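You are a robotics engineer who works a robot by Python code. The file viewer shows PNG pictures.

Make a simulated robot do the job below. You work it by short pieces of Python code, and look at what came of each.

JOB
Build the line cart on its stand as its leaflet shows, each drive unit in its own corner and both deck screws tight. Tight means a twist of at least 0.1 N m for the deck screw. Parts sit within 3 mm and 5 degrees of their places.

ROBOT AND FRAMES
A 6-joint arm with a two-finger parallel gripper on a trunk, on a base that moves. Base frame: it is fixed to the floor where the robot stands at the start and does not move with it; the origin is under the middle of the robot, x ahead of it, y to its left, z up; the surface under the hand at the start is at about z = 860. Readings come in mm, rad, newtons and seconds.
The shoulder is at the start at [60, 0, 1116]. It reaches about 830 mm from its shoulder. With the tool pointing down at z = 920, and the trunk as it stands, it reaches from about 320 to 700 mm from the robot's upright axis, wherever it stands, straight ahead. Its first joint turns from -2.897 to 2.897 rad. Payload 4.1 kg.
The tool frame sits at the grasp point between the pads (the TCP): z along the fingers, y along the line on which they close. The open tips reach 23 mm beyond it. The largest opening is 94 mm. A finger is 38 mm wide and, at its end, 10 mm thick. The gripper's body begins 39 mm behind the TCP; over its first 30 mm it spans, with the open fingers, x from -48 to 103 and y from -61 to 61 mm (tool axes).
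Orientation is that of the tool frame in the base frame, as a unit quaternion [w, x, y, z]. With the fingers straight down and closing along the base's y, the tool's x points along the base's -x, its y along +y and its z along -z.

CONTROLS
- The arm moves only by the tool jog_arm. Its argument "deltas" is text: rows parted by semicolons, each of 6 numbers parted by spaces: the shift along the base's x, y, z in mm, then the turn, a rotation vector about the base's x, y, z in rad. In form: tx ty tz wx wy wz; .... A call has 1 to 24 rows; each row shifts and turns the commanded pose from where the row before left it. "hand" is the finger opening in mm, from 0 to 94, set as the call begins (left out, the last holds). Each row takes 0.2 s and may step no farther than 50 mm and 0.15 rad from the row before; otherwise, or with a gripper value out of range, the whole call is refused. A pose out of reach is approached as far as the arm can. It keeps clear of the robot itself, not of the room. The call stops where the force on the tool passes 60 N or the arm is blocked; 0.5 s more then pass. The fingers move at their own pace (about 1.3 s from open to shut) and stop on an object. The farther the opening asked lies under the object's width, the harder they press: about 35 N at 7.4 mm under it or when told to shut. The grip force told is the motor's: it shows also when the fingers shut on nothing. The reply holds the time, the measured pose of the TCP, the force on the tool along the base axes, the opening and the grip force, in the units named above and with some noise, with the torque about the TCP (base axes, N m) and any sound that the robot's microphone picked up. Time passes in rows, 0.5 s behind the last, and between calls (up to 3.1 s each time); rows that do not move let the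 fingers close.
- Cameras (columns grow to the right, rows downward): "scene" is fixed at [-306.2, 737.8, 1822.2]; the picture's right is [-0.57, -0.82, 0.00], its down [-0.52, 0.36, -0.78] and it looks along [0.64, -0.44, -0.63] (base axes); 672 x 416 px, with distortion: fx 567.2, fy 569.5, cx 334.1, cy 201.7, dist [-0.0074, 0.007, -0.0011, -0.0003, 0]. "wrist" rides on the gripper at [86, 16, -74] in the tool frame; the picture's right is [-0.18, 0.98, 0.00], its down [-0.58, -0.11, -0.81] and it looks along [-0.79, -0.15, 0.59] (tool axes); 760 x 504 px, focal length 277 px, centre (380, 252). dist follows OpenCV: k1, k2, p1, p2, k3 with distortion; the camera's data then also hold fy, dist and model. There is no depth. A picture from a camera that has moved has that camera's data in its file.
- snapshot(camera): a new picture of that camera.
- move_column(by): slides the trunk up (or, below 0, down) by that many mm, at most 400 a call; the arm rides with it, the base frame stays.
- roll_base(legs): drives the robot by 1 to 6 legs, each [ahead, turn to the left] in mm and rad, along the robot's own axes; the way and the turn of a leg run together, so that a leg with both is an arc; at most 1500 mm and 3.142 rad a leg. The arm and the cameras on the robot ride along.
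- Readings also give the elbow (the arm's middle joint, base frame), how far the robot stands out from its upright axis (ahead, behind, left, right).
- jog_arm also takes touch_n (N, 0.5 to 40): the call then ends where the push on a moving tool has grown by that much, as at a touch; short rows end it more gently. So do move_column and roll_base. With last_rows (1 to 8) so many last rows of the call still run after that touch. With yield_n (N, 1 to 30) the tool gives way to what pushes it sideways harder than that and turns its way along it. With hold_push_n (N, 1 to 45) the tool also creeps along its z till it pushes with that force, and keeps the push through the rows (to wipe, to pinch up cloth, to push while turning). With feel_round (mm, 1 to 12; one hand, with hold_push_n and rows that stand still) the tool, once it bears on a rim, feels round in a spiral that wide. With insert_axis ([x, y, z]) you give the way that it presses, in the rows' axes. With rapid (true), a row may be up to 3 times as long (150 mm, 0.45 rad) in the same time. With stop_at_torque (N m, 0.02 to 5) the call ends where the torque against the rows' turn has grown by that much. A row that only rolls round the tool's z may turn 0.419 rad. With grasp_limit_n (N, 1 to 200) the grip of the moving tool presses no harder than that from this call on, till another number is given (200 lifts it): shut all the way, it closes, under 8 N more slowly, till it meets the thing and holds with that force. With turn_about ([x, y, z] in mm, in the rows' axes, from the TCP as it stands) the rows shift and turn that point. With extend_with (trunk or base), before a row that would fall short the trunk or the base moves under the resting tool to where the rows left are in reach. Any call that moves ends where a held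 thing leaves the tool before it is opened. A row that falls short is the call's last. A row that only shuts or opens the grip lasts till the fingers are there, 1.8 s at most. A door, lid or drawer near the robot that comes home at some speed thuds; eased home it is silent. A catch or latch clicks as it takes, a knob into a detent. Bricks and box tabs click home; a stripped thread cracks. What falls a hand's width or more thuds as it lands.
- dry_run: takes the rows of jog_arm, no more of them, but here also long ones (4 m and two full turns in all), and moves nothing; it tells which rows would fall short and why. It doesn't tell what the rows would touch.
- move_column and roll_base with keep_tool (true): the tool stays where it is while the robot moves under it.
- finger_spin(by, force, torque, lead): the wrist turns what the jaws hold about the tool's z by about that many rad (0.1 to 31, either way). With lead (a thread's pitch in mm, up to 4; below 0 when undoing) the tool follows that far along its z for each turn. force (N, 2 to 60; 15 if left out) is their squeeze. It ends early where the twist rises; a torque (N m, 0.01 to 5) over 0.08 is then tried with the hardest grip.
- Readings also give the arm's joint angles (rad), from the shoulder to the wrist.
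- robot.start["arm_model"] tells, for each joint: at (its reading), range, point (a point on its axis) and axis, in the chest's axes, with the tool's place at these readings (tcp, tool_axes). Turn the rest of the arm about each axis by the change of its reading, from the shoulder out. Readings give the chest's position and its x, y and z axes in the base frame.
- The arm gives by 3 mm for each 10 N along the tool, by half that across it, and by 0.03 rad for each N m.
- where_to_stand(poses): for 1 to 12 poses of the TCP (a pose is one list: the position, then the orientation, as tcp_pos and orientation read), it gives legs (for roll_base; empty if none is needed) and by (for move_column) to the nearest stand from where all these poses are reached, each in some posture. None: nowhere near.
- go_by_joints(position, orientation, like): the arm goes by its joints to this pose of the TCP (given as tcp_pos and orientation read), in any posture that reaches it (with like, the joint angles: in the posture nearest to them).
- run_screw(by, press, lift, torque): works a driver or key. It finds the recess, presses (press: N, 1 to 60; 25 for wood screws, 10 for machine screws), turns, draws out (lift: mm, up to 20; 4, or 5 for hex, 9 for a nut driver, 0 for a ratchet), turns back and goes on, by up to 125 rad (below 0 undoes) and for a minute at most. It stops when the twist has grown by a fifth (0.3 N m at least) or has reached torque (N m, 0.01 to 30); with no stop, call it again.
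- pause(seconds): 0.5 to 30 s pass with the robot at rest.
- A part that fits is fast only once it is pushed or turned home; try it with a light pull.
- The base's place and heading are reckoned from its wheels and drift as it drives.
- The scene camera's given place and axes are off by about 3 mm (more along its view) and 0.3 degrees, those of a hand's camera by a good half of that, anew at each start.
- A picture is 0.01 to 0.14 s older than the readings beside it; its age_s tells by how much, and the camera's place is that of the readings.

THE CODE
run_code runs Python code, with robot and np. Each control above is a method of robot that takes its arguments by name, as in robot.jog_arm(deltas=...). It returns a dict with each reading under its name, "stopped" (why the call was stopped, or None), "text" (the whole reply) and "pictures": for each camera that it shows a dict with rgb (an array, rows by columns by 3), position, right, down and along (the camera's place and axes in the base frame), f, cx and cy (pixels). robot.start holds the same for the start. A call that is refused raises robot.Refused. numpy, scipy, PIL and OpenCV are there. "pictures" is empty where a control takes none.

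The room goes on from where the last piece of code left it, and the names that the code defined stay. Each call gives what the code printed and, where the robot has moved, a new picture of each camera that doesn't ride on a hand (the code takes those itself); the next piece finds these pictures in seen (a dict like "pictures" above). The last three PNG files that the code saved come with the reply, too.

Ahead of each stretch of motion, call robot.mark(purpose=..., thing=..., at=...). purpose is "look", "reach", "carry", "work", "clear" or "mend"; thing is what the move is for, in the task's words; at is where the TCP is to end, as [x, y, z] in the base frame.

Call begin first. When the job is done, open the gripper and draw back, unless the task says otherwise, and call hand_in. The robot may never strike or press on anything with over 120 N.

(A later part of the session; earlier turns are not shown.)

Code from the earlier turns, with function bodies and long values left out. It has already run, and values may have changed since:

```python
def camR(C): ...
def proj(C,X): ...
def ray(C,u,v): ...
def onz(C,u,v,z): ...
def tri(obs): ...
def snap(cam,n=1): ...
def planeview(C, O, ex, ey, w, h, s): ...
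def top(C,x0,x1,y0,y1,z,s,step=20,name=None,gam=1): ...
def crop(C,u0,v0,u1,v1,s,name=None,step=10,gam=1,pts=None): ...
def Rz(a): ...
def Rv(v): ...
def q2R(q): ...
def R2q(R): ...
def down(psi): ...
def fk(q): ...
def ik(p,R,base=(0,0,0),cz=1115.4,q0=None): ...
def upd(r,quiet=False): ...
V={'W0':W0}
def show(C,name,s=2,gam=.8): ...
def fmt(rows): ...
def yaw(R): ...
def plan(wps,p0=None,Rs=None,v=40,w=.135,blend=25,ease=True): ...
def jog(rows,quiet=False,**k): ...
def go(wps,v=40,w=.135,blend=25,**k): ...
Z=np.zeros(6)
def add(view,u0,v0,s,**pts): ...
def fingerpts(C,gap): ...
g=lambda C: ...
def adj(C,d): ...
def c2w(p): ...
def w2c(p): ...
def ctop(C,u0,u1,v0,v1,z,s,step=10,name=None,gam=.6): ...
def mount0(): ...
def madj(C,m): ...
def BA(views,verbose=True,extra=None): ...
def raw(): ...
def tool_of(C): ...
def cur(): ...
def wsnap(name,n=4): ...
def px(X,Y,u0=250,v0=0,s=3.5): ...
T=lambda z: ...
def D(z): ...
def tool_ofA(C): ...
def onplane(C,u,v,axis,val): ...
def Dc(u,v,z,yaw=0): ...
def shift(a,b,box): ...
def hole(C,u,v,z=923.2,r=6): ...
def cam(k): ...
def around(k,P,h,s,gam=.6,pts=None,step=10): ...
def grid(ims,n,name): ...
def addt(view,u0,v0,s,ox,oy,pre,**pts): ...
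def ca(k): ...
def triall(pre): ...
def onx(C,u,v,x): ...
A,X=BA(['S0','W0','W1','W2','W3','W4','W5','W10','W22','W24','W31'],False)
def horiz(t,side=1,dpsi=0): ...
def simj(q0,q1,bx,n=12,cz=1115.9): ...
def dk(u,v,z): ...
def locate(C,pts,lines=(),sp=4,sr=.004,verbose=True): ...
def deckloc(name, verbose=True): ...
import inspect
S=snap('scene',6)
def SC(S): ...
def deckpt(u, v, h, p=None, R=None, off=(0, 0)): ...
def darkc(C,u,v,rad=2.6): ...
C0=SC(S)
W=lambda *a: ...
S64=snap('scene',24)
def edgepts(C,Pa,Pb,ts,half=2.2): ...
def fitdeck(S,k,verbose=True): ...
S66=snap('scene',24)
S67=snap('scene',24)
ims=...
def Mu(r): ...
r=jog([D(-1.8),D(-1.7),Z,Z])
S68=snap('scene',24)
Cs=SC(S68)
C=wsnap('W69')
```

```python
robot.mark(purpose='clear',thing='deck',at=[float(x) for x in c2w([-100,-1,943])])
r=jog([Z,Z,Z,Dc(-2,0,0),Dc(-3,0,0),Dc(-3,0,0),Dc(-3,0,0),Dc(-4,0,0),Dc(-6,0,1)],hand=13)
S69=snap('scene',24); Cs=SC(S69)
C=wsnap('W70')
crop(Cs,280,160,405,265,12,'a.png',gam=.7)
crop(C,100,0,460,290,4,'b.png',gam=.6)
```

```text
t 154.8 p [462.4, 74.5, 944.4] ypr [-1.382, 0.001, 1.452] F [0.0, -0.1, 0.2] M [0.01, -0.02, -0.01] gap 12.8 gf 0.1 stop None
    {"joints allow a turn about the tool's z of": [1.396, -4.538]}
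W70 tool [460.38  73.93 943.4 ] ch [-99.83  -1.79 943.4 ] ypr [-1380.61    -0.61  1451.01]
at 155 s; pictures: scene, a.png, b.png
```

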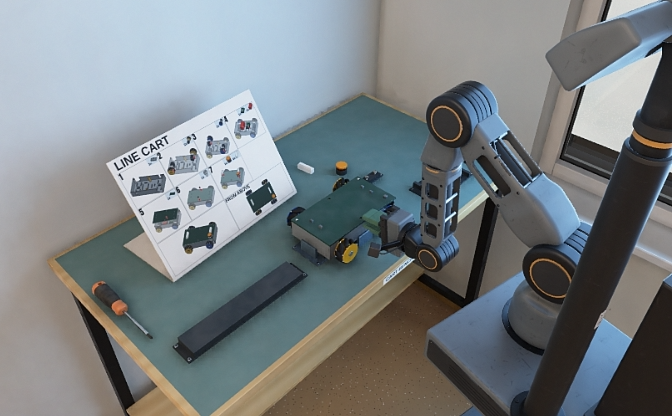

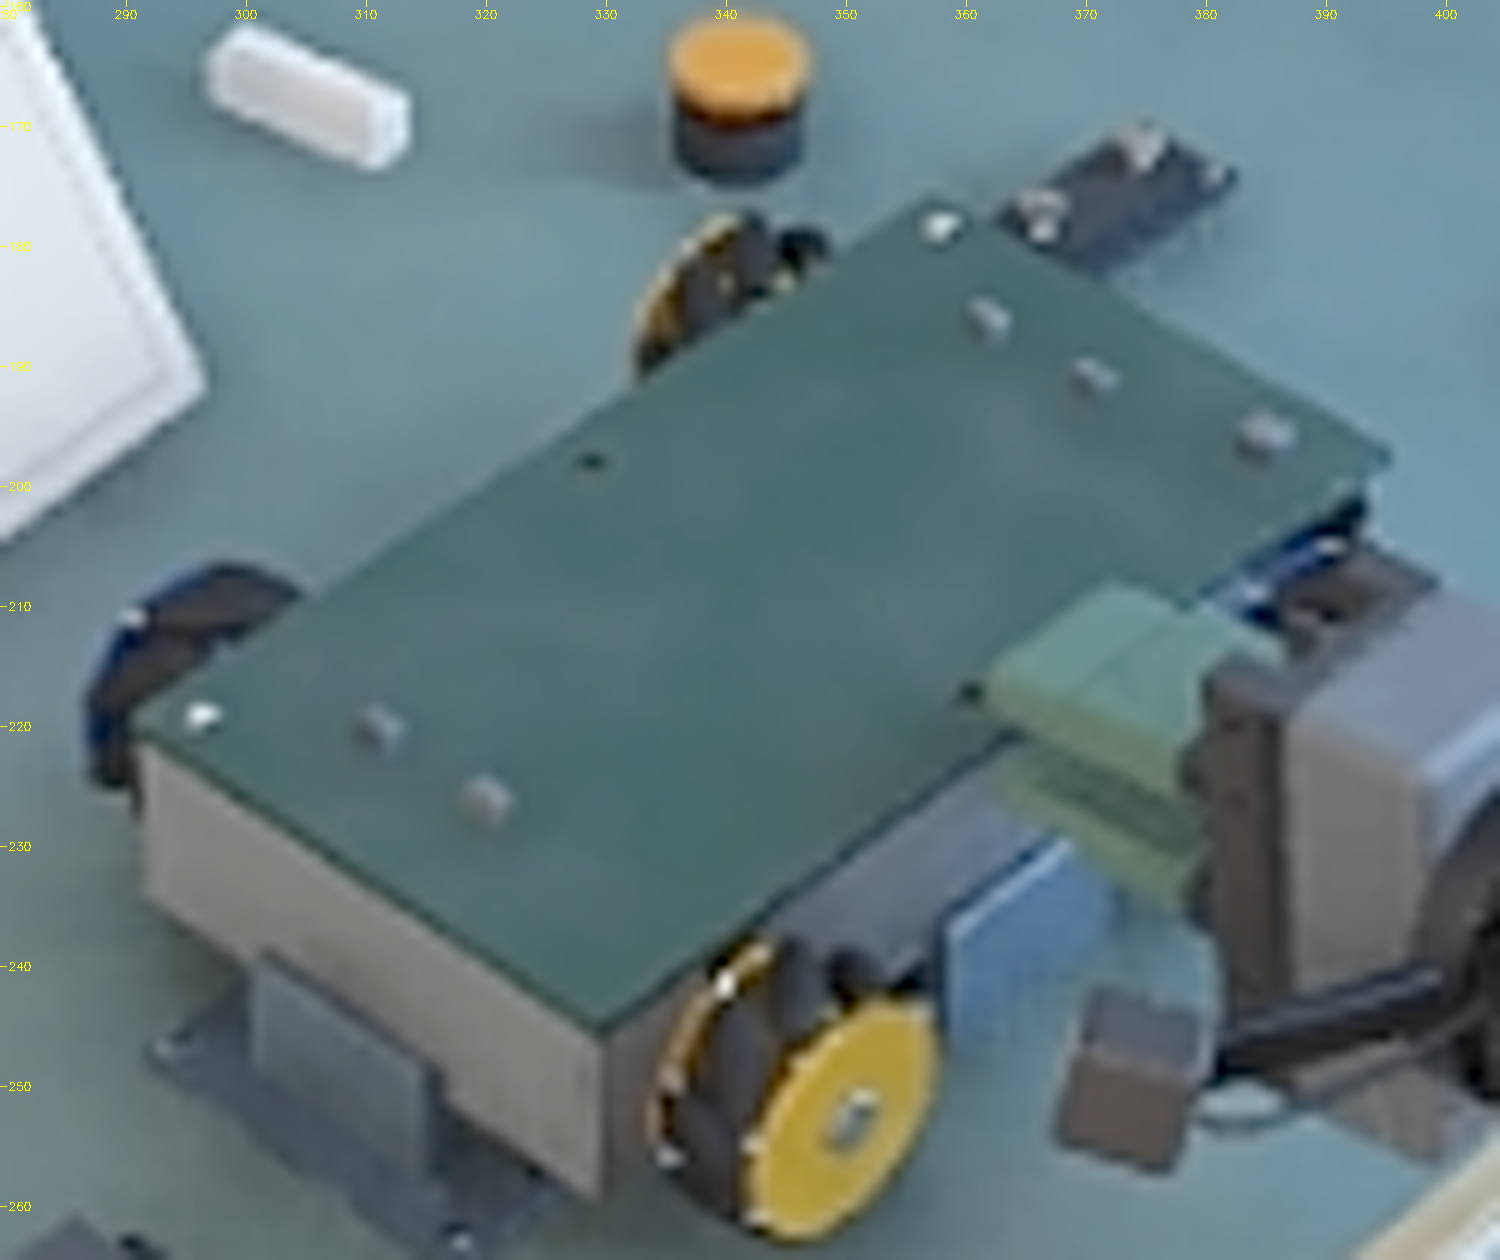

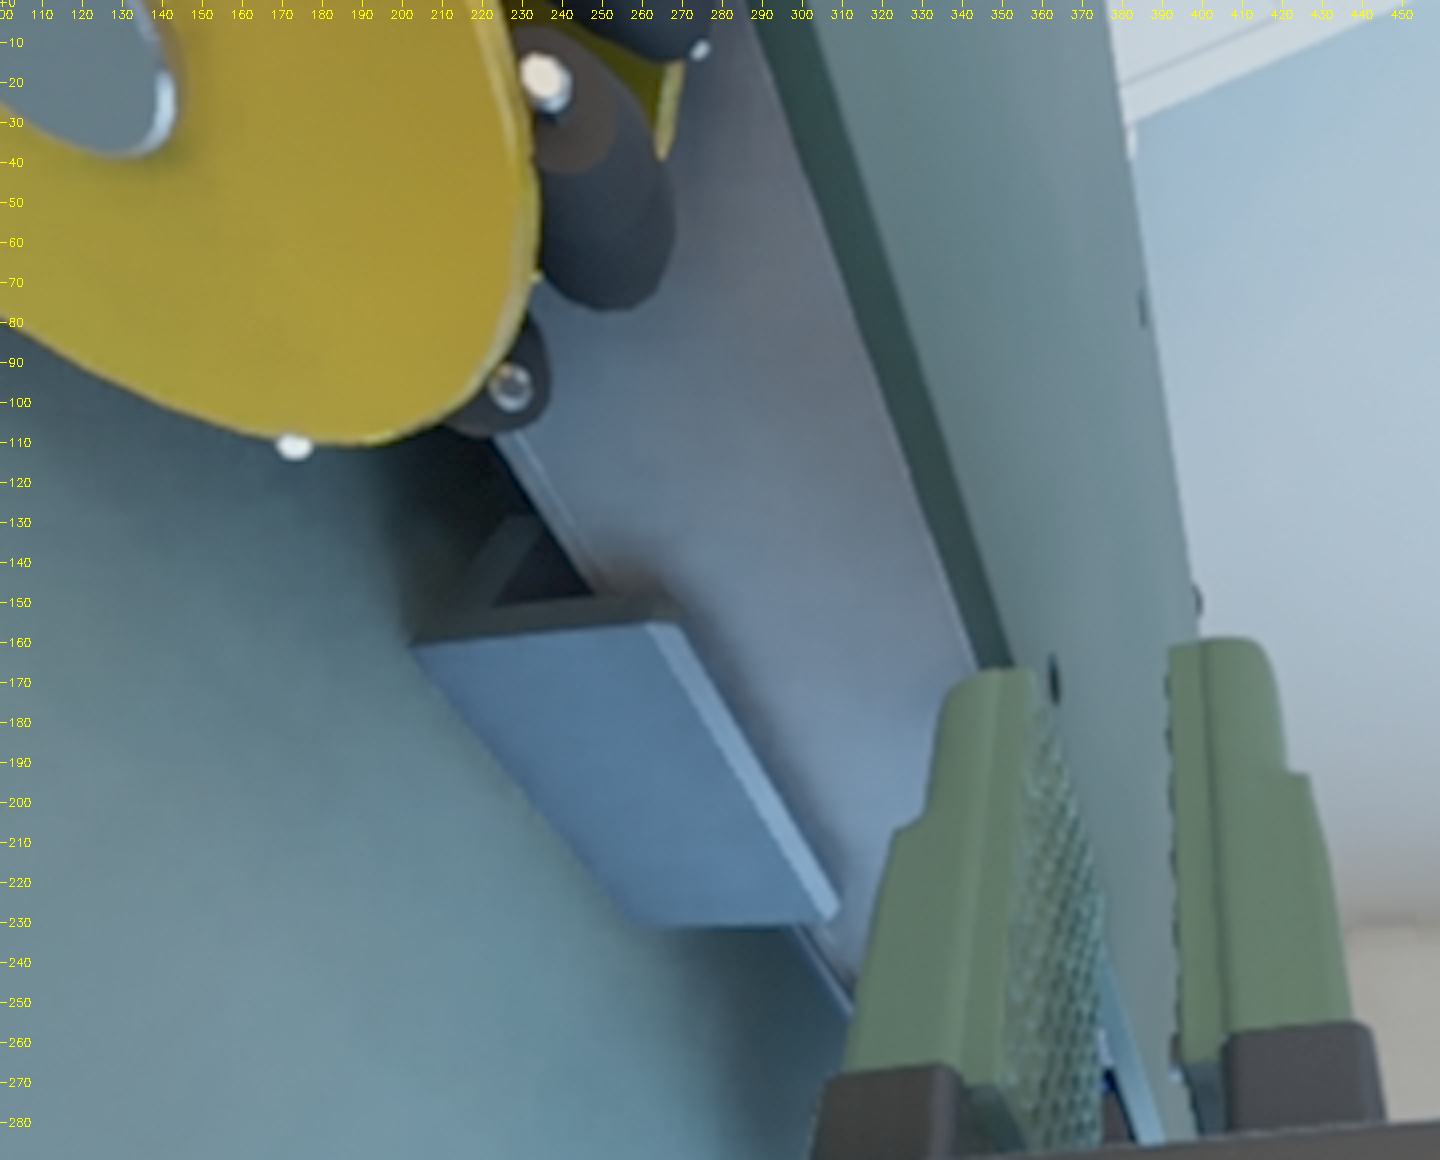

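```python
ims=[]
for k in V:
    if k=='S0': continue
    Ck=cam(k)
    for nm,P in [('s1',np.array([678,-68,875.])),('s2',np.array([684,-102,875.]))]:
        uv=proj(Ck,P)[0]; d=np.linalg.norm(P-Ck['position'])
        if 10<uv[0]<750 and 5<uv[1]<500 and (P-Ck['position'])@Ck['along']>0 and d<330: print(k,nm,uv.round(),round(d),k in A)
show(cam('W38'),'a.png'); show(cam('W22'),'b.png')
```

```text
W22 s1 [283. 194.] 261 True
W22 s2 [247. 199.] 278 True
W23 s1 [275. 211.] 248 False
W23 s2 [237. 216.] 265 False
W24 s1 [260. 253.] 224 True
W24 s2 [218. 257.] 244 True
W25 s1 [260. 253.] 224 False
W25 s2 [218. 257.] 243 False
W26 s1 [261. 251.] 225 False
W26 s2 [219. 255.] 245 False
W29 s1 [309. 240.] 302 False
W29 s2 [279. 243.] 317 False
W30 s1 [303. 250.] 291 False
W30 s2 [271. 254.] 306 False
W31 s1 [298. 280.] 272 True
W31 s2 [264. 283.] 288 True
W32 s1 [296. 289.] 268 False
W32 s2 [261. 292.] 285 False
W38 s1 [220. 102.] 217 False
W38 s2 [172. 114.] 236 False
W41 s1 [229. 255.] 284 False
W41 s2 [195. 258.] 306 False
W42 s1 [227. 277.] 272 False
W42 s2 [191. 280.] 294 False
W43 s1 [221. 282.] 272 False
W43 s2 [184. 285.] 294 False
W44 s1 [223. 281.] 270 False
W44 s2 [187. 284.] 292 False
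W45 s1 [219. 289.] 267 False
W45 s2 [181. 292.] 290 False
W46 s1 [219. 289.] 267 False
W46 s2 [181. 292.] 289 False
W49 s1 [176. 254.] 328 False
W50 s1 [165. 272.] 315 False
W51 s1 [160. 283.] 313 False
W52 s1 [160. 283.] 313 False
W53 s1 [160. 282.] 313 False
at 155 s; pictures: a.png, b.png
```

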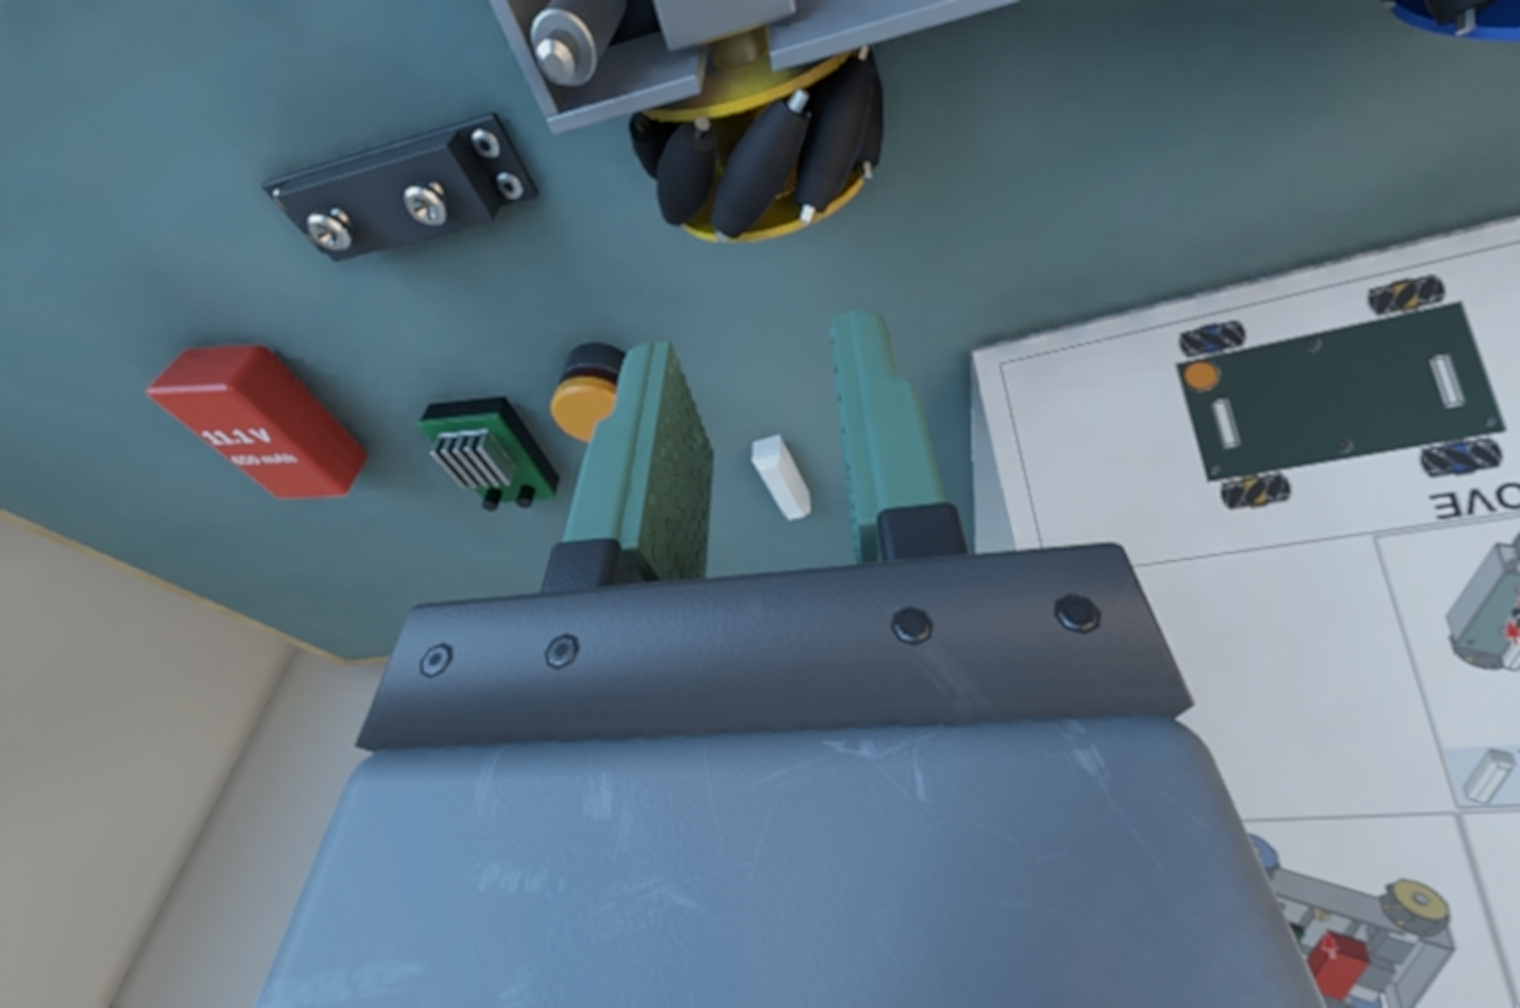

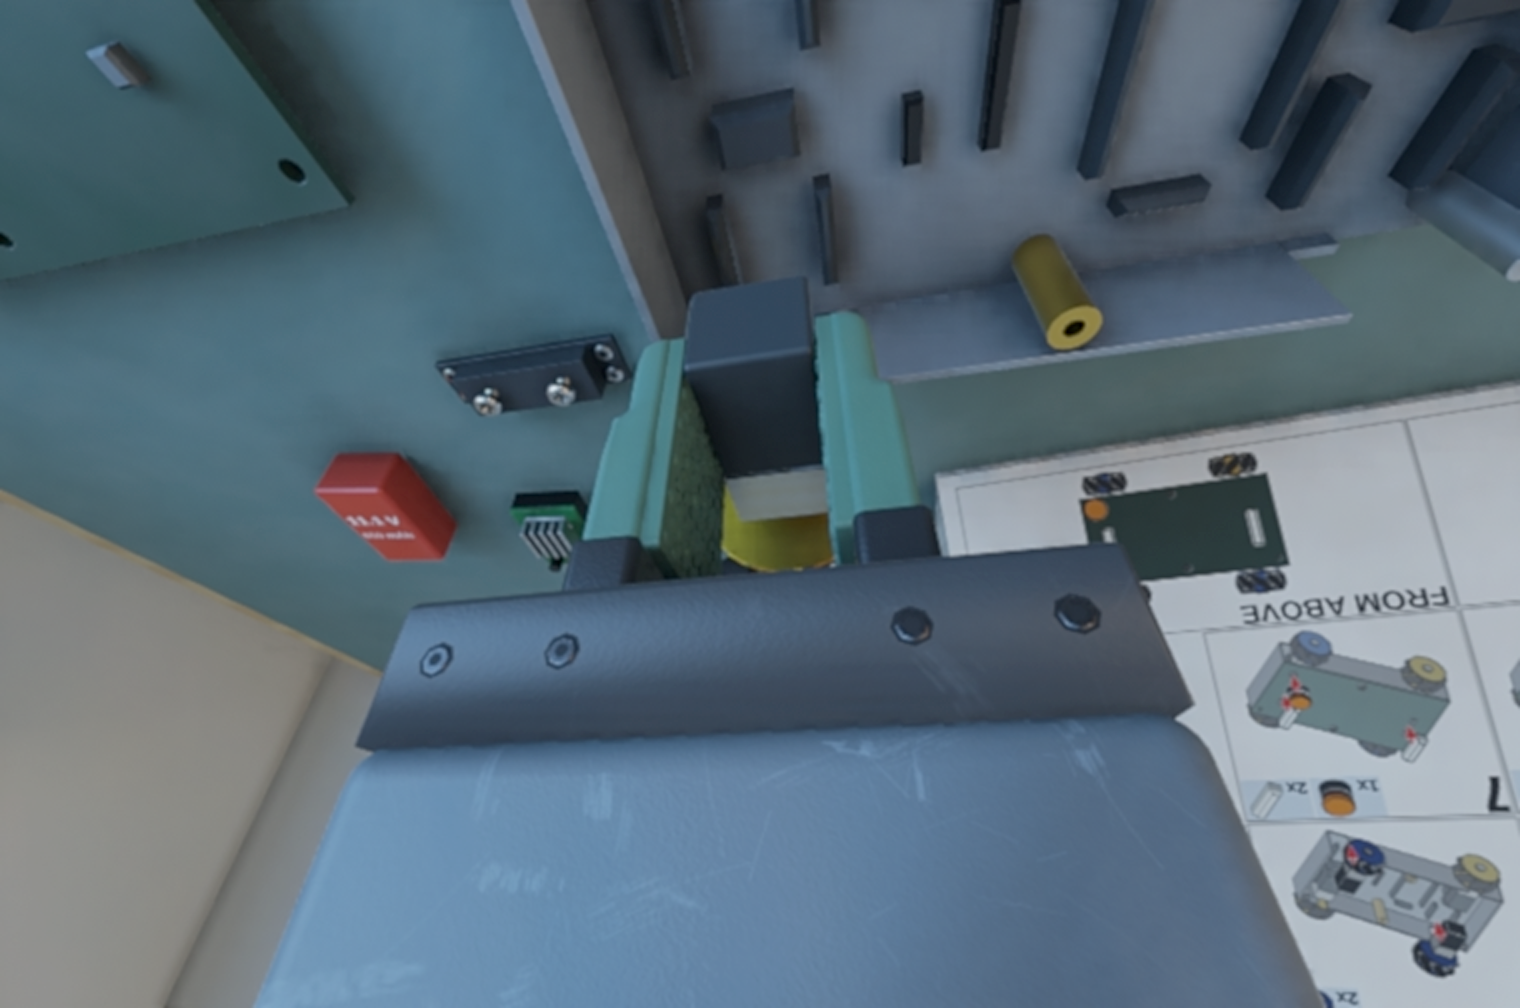

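```python
crop(cam('W38'),140,70,250,140,13,'a.png',gam=.7)
crop(cam('W24'),200,230,310,290,13,'b.png',gam=.7)
crop(cam('W22'),215,165,325,220,13,'c.png',gam=.7)
```

```text
at 155 s; pictures: a.png, b.png, c.png
```

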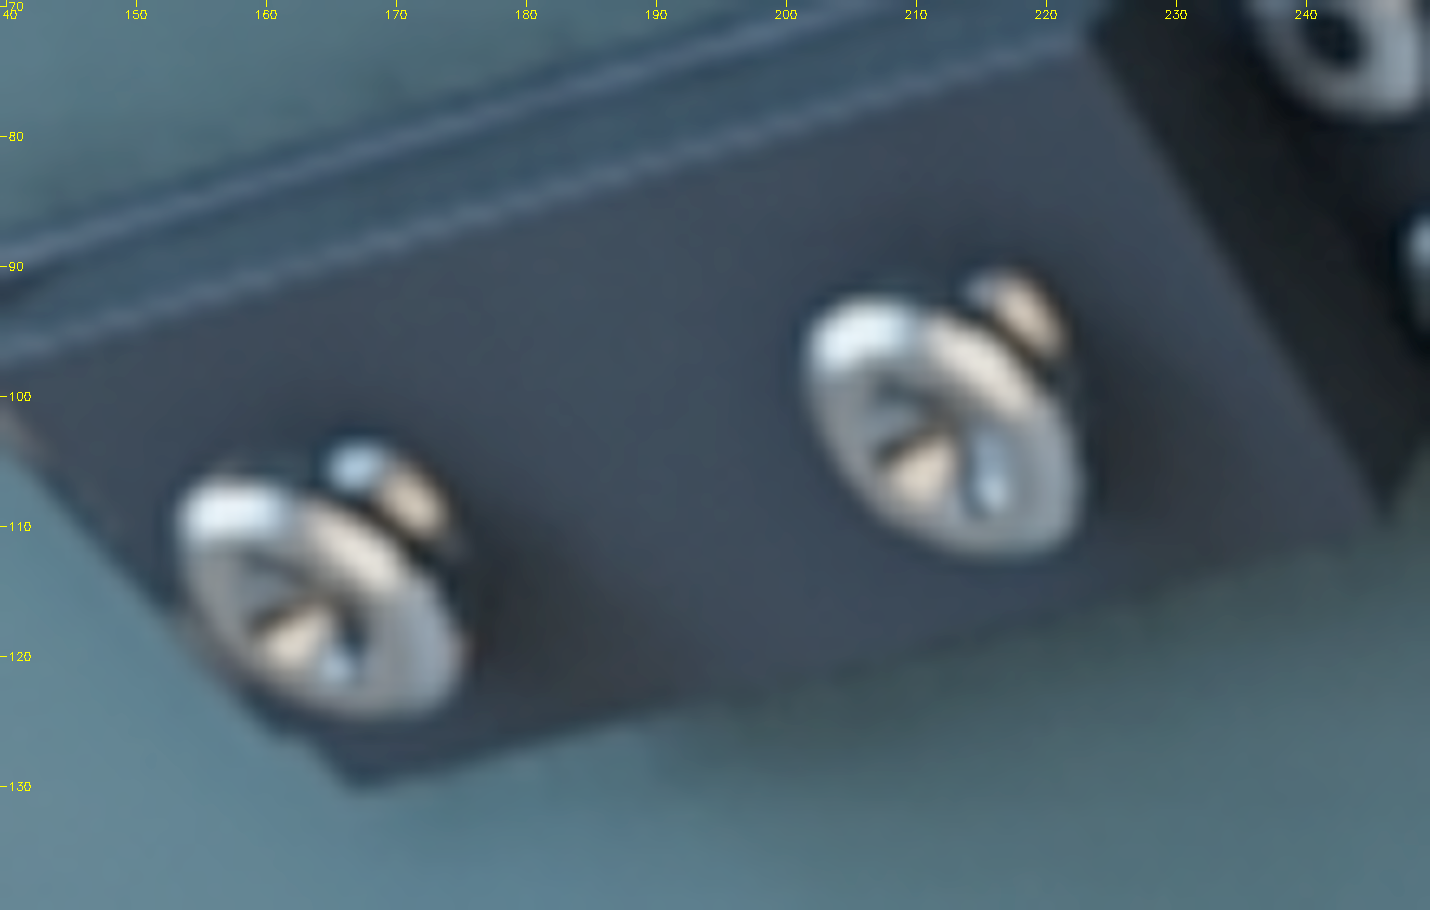

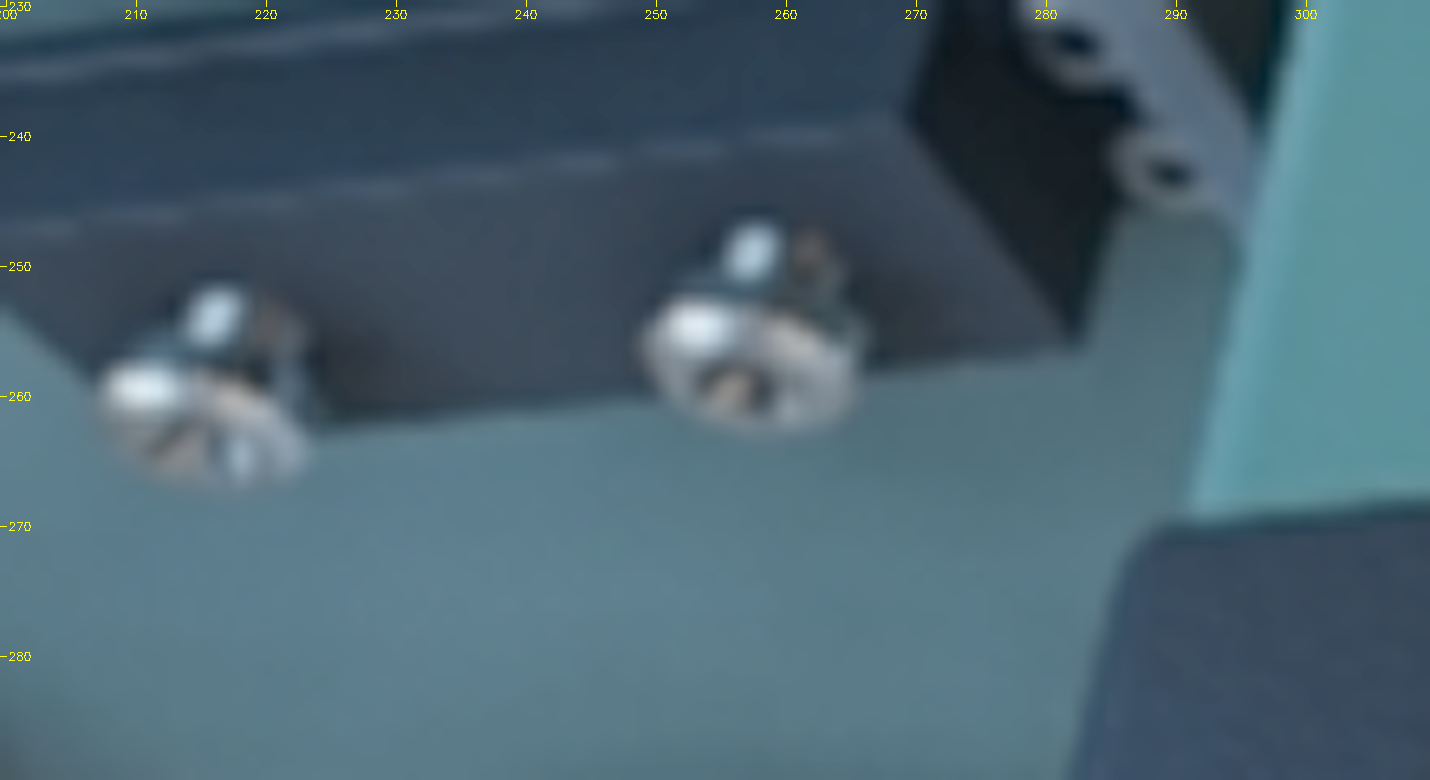

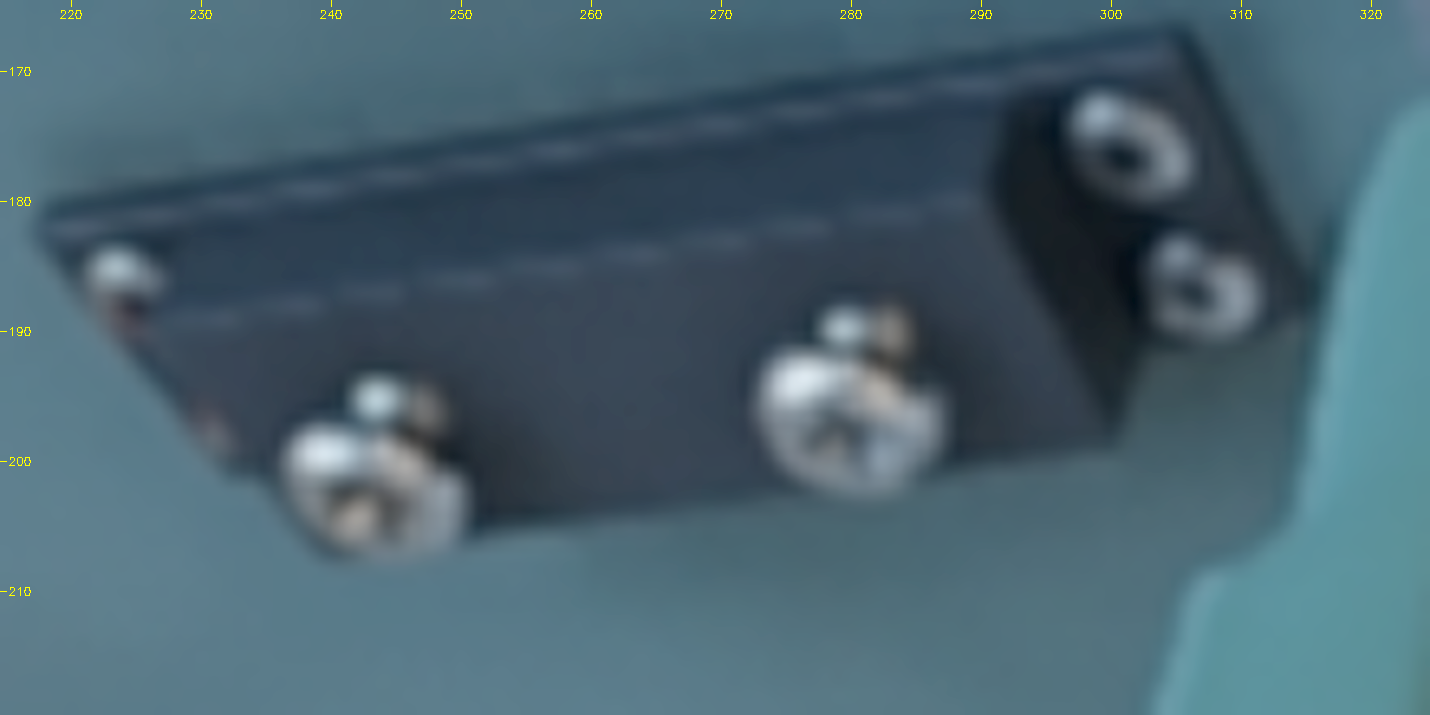

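```python
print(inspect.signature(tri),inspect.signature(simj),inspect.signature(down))
obs1=[(cam('W38'),212,102.5),(cam('W24'),257.3,258),(cam('W22'),280,197.3)]
obs2=[(cam('W38'),164,116),(cam('W24'),215.2,262.5),(cam('W22'),243.4,202.6)]
def tri2(obs,verbose=True):
    M=np.zeros((3,3));b=np.zeros(3)
    for C_,u,v in obs:
        o,d=ray(C_,u,v); d=d/np.linalg.norm(d); P=np.eye(3)-np.outer(d,d); M+=P;b+=P@o
    X=np.linalg.solve(M,b)
    if verbose: print('tri',X,'ch',w2c(X),'res',[np.round(proj(C_,X)[0]-(u,v),1) for C_,u,v in obs])
    return X
s1=tri2(obs1); s2=tri2(obs2)
s1=tri2(obs1+[(C0,*px(1040,208,280,160,12))]); s2=tri2(obs2+[(C0,*px(1143,143,280,160,12))])
q0=r['joint angles']; print(q0, r['robot x, y, heading'], r['chest position'])
bx=r['robot x, y, heading'][0]
for pz in (990,1020):
    qa=ik(c2w([-110,-10,pz]),horiz(.12),base=(bx,0,0),q0=q0); print('qa',qa)
qb=ik(np.array([488,-68,1020.]),down(.19),base=(bx,0,0),q0=[-0.35,0.17,0,2.13,0,0.83,0.16]); print('qb',qb)
```

```text
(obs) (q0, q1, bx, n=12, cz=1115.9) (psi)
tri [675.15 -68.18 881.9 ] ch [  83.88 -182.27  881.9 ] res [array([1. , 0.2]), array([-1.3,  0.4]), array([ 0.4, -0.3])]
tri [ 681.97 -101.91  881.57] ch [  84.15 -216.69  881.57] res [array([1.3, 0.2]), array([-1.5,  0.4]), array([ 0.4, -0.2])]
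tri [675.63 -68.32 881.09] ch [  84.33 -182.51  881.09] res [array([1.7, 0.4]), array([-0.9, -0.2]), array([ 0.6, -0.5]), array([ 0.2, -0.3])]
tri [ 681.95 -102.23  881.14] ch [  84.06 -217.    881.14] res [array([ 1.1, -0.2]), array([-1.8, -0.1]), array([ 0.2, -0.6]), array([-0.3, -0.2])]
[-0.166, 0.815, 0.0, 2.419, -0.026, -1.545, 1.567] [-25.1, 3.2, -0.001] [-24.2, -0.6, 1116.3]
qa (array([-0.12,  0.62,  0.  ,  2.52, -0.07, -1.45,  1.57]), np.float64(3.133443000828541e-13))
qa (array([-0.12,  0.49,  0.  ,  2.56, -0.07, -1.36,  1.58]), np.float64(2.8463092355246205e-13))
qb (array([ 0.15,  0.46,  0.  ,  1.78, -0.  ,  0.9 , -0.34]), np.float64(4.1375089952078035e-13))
at 155 s; pictures: none, as the robot has not moved
```

```python
qa=ik(c2w([-112,-10,1000]),horiz(.12),base=(bx,0,0),q0=q0)[0]
qb=ik(np.array([486,-68,1000.]),down(.19),base=(bx,0,0),q0=[-0.35,0.17,0,2.13,0,0.83,0.16])[0]
print(simj(qa,qb,bx))
print(r['stands out'], r['trunk travel left (down, up)'])
```

```text
0.0 [-112.   -10.  1000.5] minz 956.0 minz over table 956.0 min x rel 287.0
0.08 [-95.18 -22.63 984.62] minz 941.0 minz over table 941.0 min x rel 304.0
0.17 [-81.58 -35.96 970.92] minz 927.0 minz over table 927.0 min x rel 319.0
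0.25 [-71.2  -49.66 959.67] minz 915.0 minz over table 915.0 min x rel 333.0
0.33 [-64.03 -63.4  951.13] minz 906.0 minz over table 906.0 min x rel 347.0
0.42 [-59.96 -76.87 945.52] minz 902.0 minz over table 902.0 min x rel 360.0
0.5 [-58.84 -89.8  943.03] minz 903.0 minz over table 903.0 min x rel 373.0
0.58 [ -60.5  -101.94  943.84] minz 907.0 minz over table 907.0 min x rel 387.0
0.67 [ -64.71 -113.11  948.06] minz 915.0 minz over table 915.0 min x rel 402.0
0.75 [ -71.21 -123.16  955.8 ] minz 926.0 minz over table 926.0 min x rel 406.0
0.83 [ -79.74 -132.01  967.12] minz 940.0 minz over table 940.0 min x rel 405.0
0.92 [ -90.02 -139.62  982.03] minz 956.0 minz over table 956.0 min x rel 404.0
1.0 [-101.76 -146.01 1000.5 ] minz 977.0 minz over table 977.0 min x rel 401.0
None
[514.0, 255.0, 276.0, 268.0] [-546.0, 44.0]
at 155 s; pictures: none, as the robot has not moved
```

```python
qa=ik(c2w([-112,-25,1055]),horiz(.2),base=(bx,0,0),q0=q0)[0]
qb=ik(np.array([486,-68,1060.]),down(.19),base=(bx,0,0),q0=[-0.35,0.17,0,2.13,0,0.83,0.16])[0]
print(qa,qb); simj(qa,qb,bx)
rows=plan([(c2w([-110,-3,975]),horiz(.13)),(c2w([-112,-25,1055]),horiz(.2))],v=40)
T=lambda rows:'; '.join(' '.join('%.4f'%x for x in r_) for r_ in rows)
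print(robot.dry_run(deltas=T(rows))['text'])
```

```text
[-0.06  0.29  0.    2.58 -0.14 -1.1   1.61] [ 0.15  0.4   0.    1.75 -0.    1.   -0.34]
0.0 [-112.   -25.  1055.5] minz 1014.0 minz over table 1014.0 min x rel 288.0
0.08 [ -96.69  -38.79 1042.95] minz 1001.0 minz over table 1001.0 min x rel 305.0
0.17 [ -84.52  -52.8  1032.23] minz 988.0 minz over table 988.0 min x rel 320.0
0.25 [ -75.42  -66.67 1023.54] minz 978.0 minz over table 978.0 min x rel 334.0
0.33 [ -69.28  -80.05 1017.06] minz 973.0 minz over table 973.0 min x rel 347.0
0.42 [ -65.94  -92.64 1012.97] minz 970.0 minz over table 970.0 min x rel 360.0
0.5 [ -65.21 -104.21 1011.41] minz 972.0 minz over table 972.0 min x rel 373.0
0.58 [ -66.85 -114.57 1012.5 ] minz 976.0 minz over table 976.0 min x rel 387.0
0.67 [ -70.62 -123.59 1016.35] minz 984.0 minz over table 984.0 min x rel 402.0
0.75 [ -76.25 -131.21 1023.03] minz 994.0 minz over table 994.0 min x rel 404.0
0.83 [ -83.48 -137.43 1032.61] minz 1005.0 minz over table 1005.0 min x rel 404.0
0.92 [ -92.07 -142.33 1045.1 ] minz 1019.0 minz over table 1019.0 min x rel 403.0
1.0 [-101.76 -146.01 1060.5 ] minz 1037.0 minz over table 1037.0 min x rel 401.0
would fall short: row 3, 4 (row 3: joint 3 at its end (1 is at the shoulder); short by 9.0 mm and 0.0 rad; the last pose is in reach with the trunk moved by -100.0 mm; with extend_with the robot looks for a place from which the rows are in reach)
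at 155 s; pictures: scene
```

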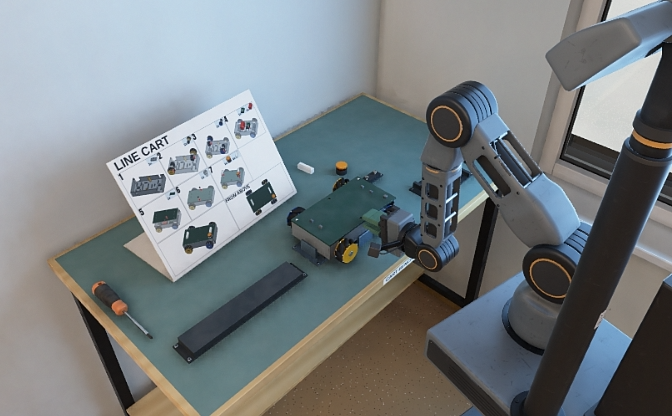

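```python
rows=plan([(c2w([-99,-4,985]),horiz(.22)),(c2w([-85,-25,1055]),horiz(.42))],v=40)
d=robot.dry_run(deltas=T(rows))['text']; print(d)
qa=ik(c2w([-85,-25,1055]),horiz(.42),base=(bx,0,0),q0=q0)[0]
PB=np.array([488,-68,1040.])
qb=ik(PB,down(.19),base=(bx,0,0),q0=[-0.35,0.17,0,2.13,0,0.83,0.16])[0]
print(qa,qb); simj(qa,qb,bx)
if d.startswith('every'):
    robot.mark(purpose='clear',thing='deck',at=[float(x) for x in c2w([-85,-25,1055])])
    r=jog(rows,hand=24)
```

```text
every row is in reach
[-0.08  0.22  0.    2.46 -0.16 -0.69  1.65] [ 0.15  0.43  0.    1.76 -0.    0.95 -0.34]
0.0 [ -85.   -25.  1055.5] minz 1015.0 minz over table 1015.0 min x rel 316.0
0.08 [ -77.    -39.07 1046.19] minz 1003.0 minz over table 1003.0 min x rel 328.0
0.17 [ -71.17  -52.89 1038.04] minz 993.0 minz over table 993.0 min x rel 340.0
0.25 [ -67.41  -66.26 1031.15] minz 987.0 minz over table 987.0 min x rel 350.0
0.33 [ -65.58  -78.98 1025.64] minz 982.0 minz over table 982.0 min x rel 360.0
0.42 [ -65.52  -90.89 1021.59] minz 981.0 minz over table 981.0 min x rel 371.0
0.5 [ -67.07 -101.88 1019.1 ] minz 981.0 minz over table 981.0 min x rel 382.0
0.58 [ -70.05 -111.87 1018.25] minz 984.0 minz over table 984.0 min x rel 394.0
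0.67 [ -74.26 -120.8  1019.1 ] minz 988.0 minz over table 988.0 min x rel 405.0
0.75 [ -79.52 -128.67 1021.72] minz 994.0 minz over table 994.0 min x rel 404.0
0.83 [ -85.64 -135.52 1026.14] minz 999.0 minz over table 999.0 min x rel 404.0
0.92 [ -92.45 -141.39 1032.39] minz 1007.0 minz over table 1007.0 min x rel 404.0
1.0 [ -99.79 -146.39 1040.5 ] minz 1017.0 minz over table 1017.0 min x rel 403.0
t 156.0 p [481.7, 53.0, 1055.3] ypr [-1.377, -0.001, 1.151] F [0.1, -0.4, 0.7] M [-0.02, 0.02, 0.0] gap 23.7 gf 0.0 stop None
    {"joints allow a turn about the tool's z of": [1.222, -4.538]}
at 156 s; pictures: scene
```

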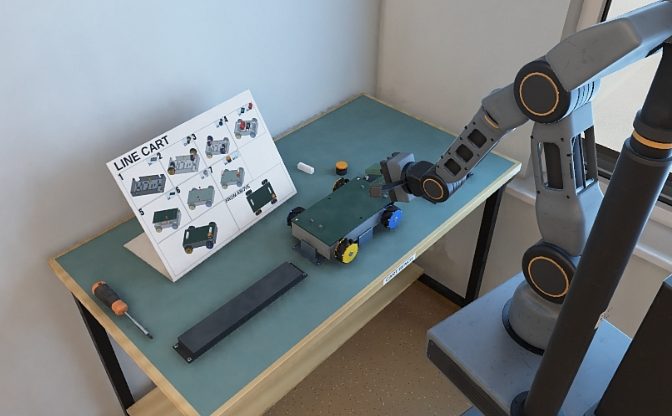

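```python
robot.mark(purpose='reach',thing='deck screw',at=[675.5,-68.3,900.])
r=robot.go_by_joints(position=[float(x) for x in PB],orientation=[float(x) for x in R2q(down(.19))],like=[float(x) for x in qb]); upd(r)
C=wsnap('W71'); show(C,'a.png')
if r['stopped'] is None:
    r=robot.roll_base(legs=[[188,0]]); upd(r); print(r['robot x, y, heading'],r['trunk travel left (down, up)'])
    C=wsnap('W72'); show(C,'b.png')
```

```text
t 158.6 p [487.6, -68.4, 1039.9] ypr [0.194, 0.002, -0.004] F [-0.2, -0.6, 0.1] M [-0.01, 0.02, 0.0] gap 23.7 gf 0.1 stop None
W71 tool [ 488.59  -68.13 1039.77] ch [ -99.24 -146.62 1039.77] ypr [193.59   0.22  -4.43]
t 160.2 p [677.9, -67.6, 1039.9] ypr [0.192, 0.001, -0.006] F [-0.1, 0.6, -0.4] M [-0.02, -0.01, 0.04] gap 23.7 gf 0.0 stop None
[163.7, -1.6, -0.002] [-546.0, 44.0]
W72 tool [ 677.49  -67.34 1040.76] ch [  86.34 -181.9  1040.76] ypr [192.4   -0.02  -3.17]
at 160 s; pictures: scene, a.png, b.png
```

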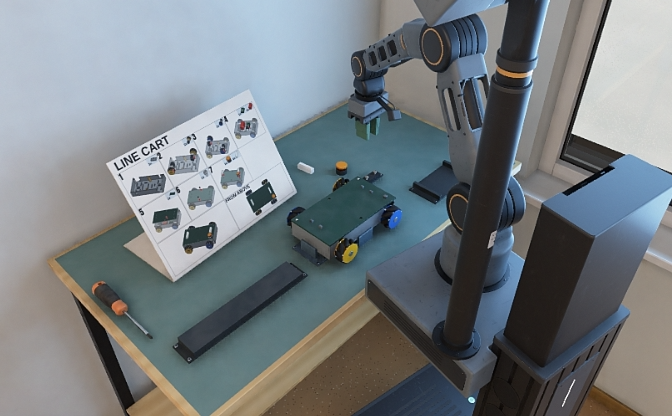

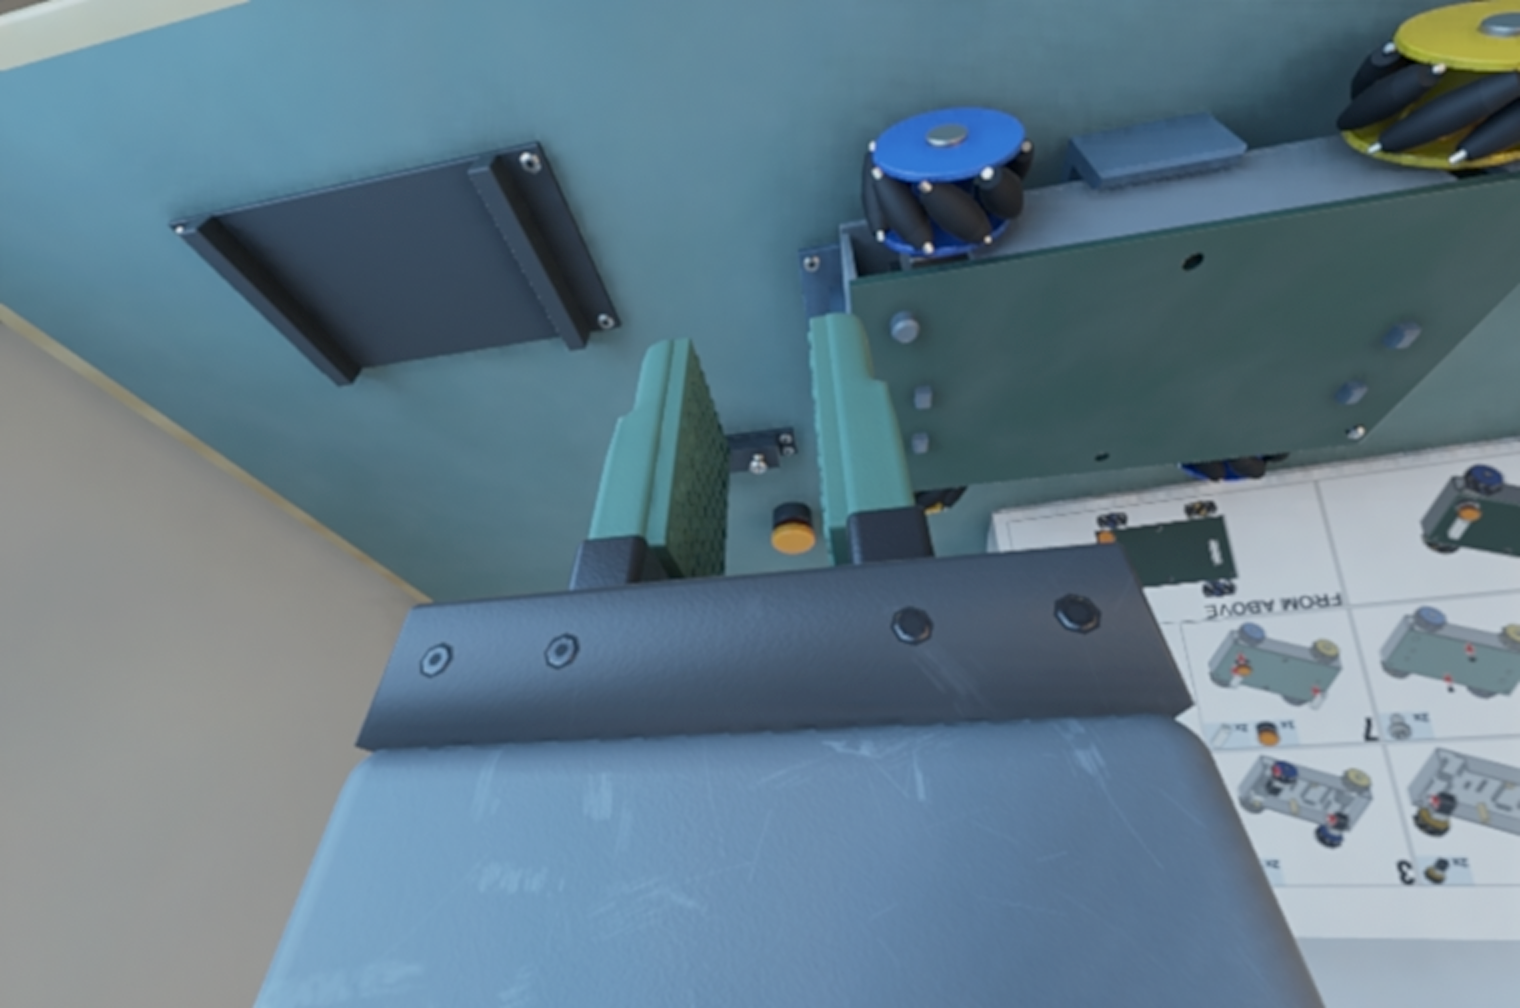

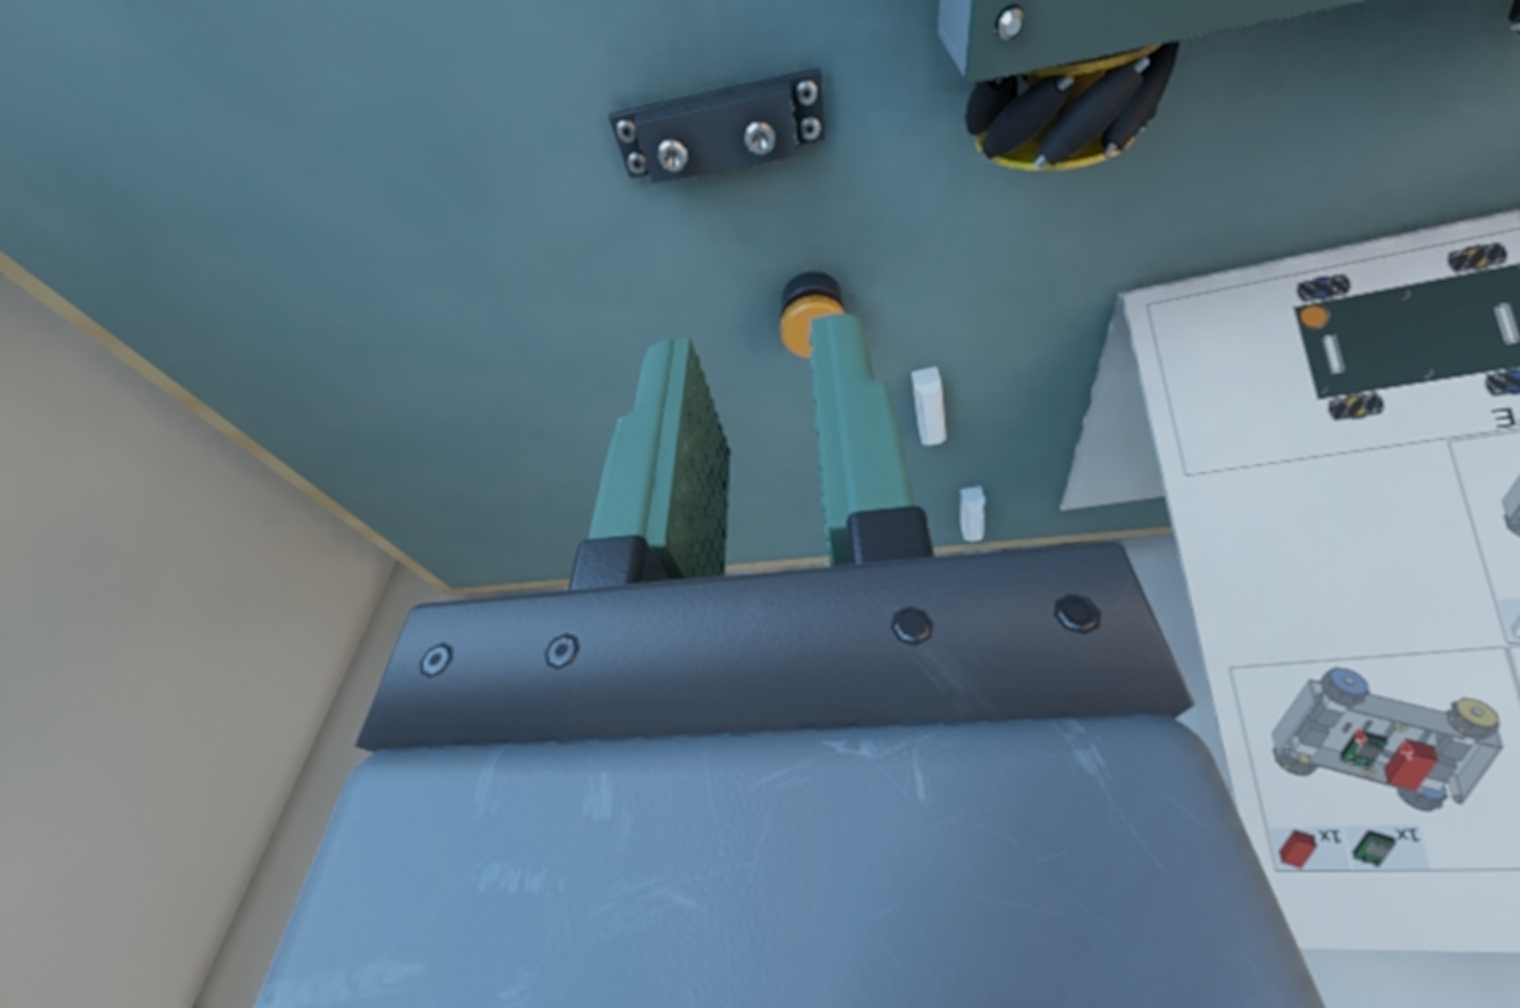

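```python
crop(C,300,25,420,100,12,'a.png',gam=.7)
print(onz(C,379.7,68.6,881.5),onz(C,336.2,77.5,881.5), w2c(onz(C,505,12.5,930)))
P1=onz(C,379.7,68.6,881.5)
r=go([(np.array([P1[0],P1[1],930]),down(.19))],v=45)
C=wsnap('W73'); crop(C,260,60,480,240,6,'b.png',gam=.7)
```

```text
[675.3  -69.33 881.5 ] [ 681.66 -102.82  881.5 ] [  52.58 -111.02  930.  ]
t 161.5 p [677.9, -71.1, 930.0] ypr [0.192, 0.002, -0.004] F [0.3, 0.5, 0.8] M [0.01, 0.0, -0.02] gap 23.7 gf 0.0 stop None
    {"joints allow a turn about the tool's z of": [3.316, -2.618]}
W73 tool [676.78 -71.63 930.54] ch [  84.82 -185.98  930.54] ypr [192.41  -0.63  -4.73]
at 161 s; pictures: scene, a.png, b.png
```

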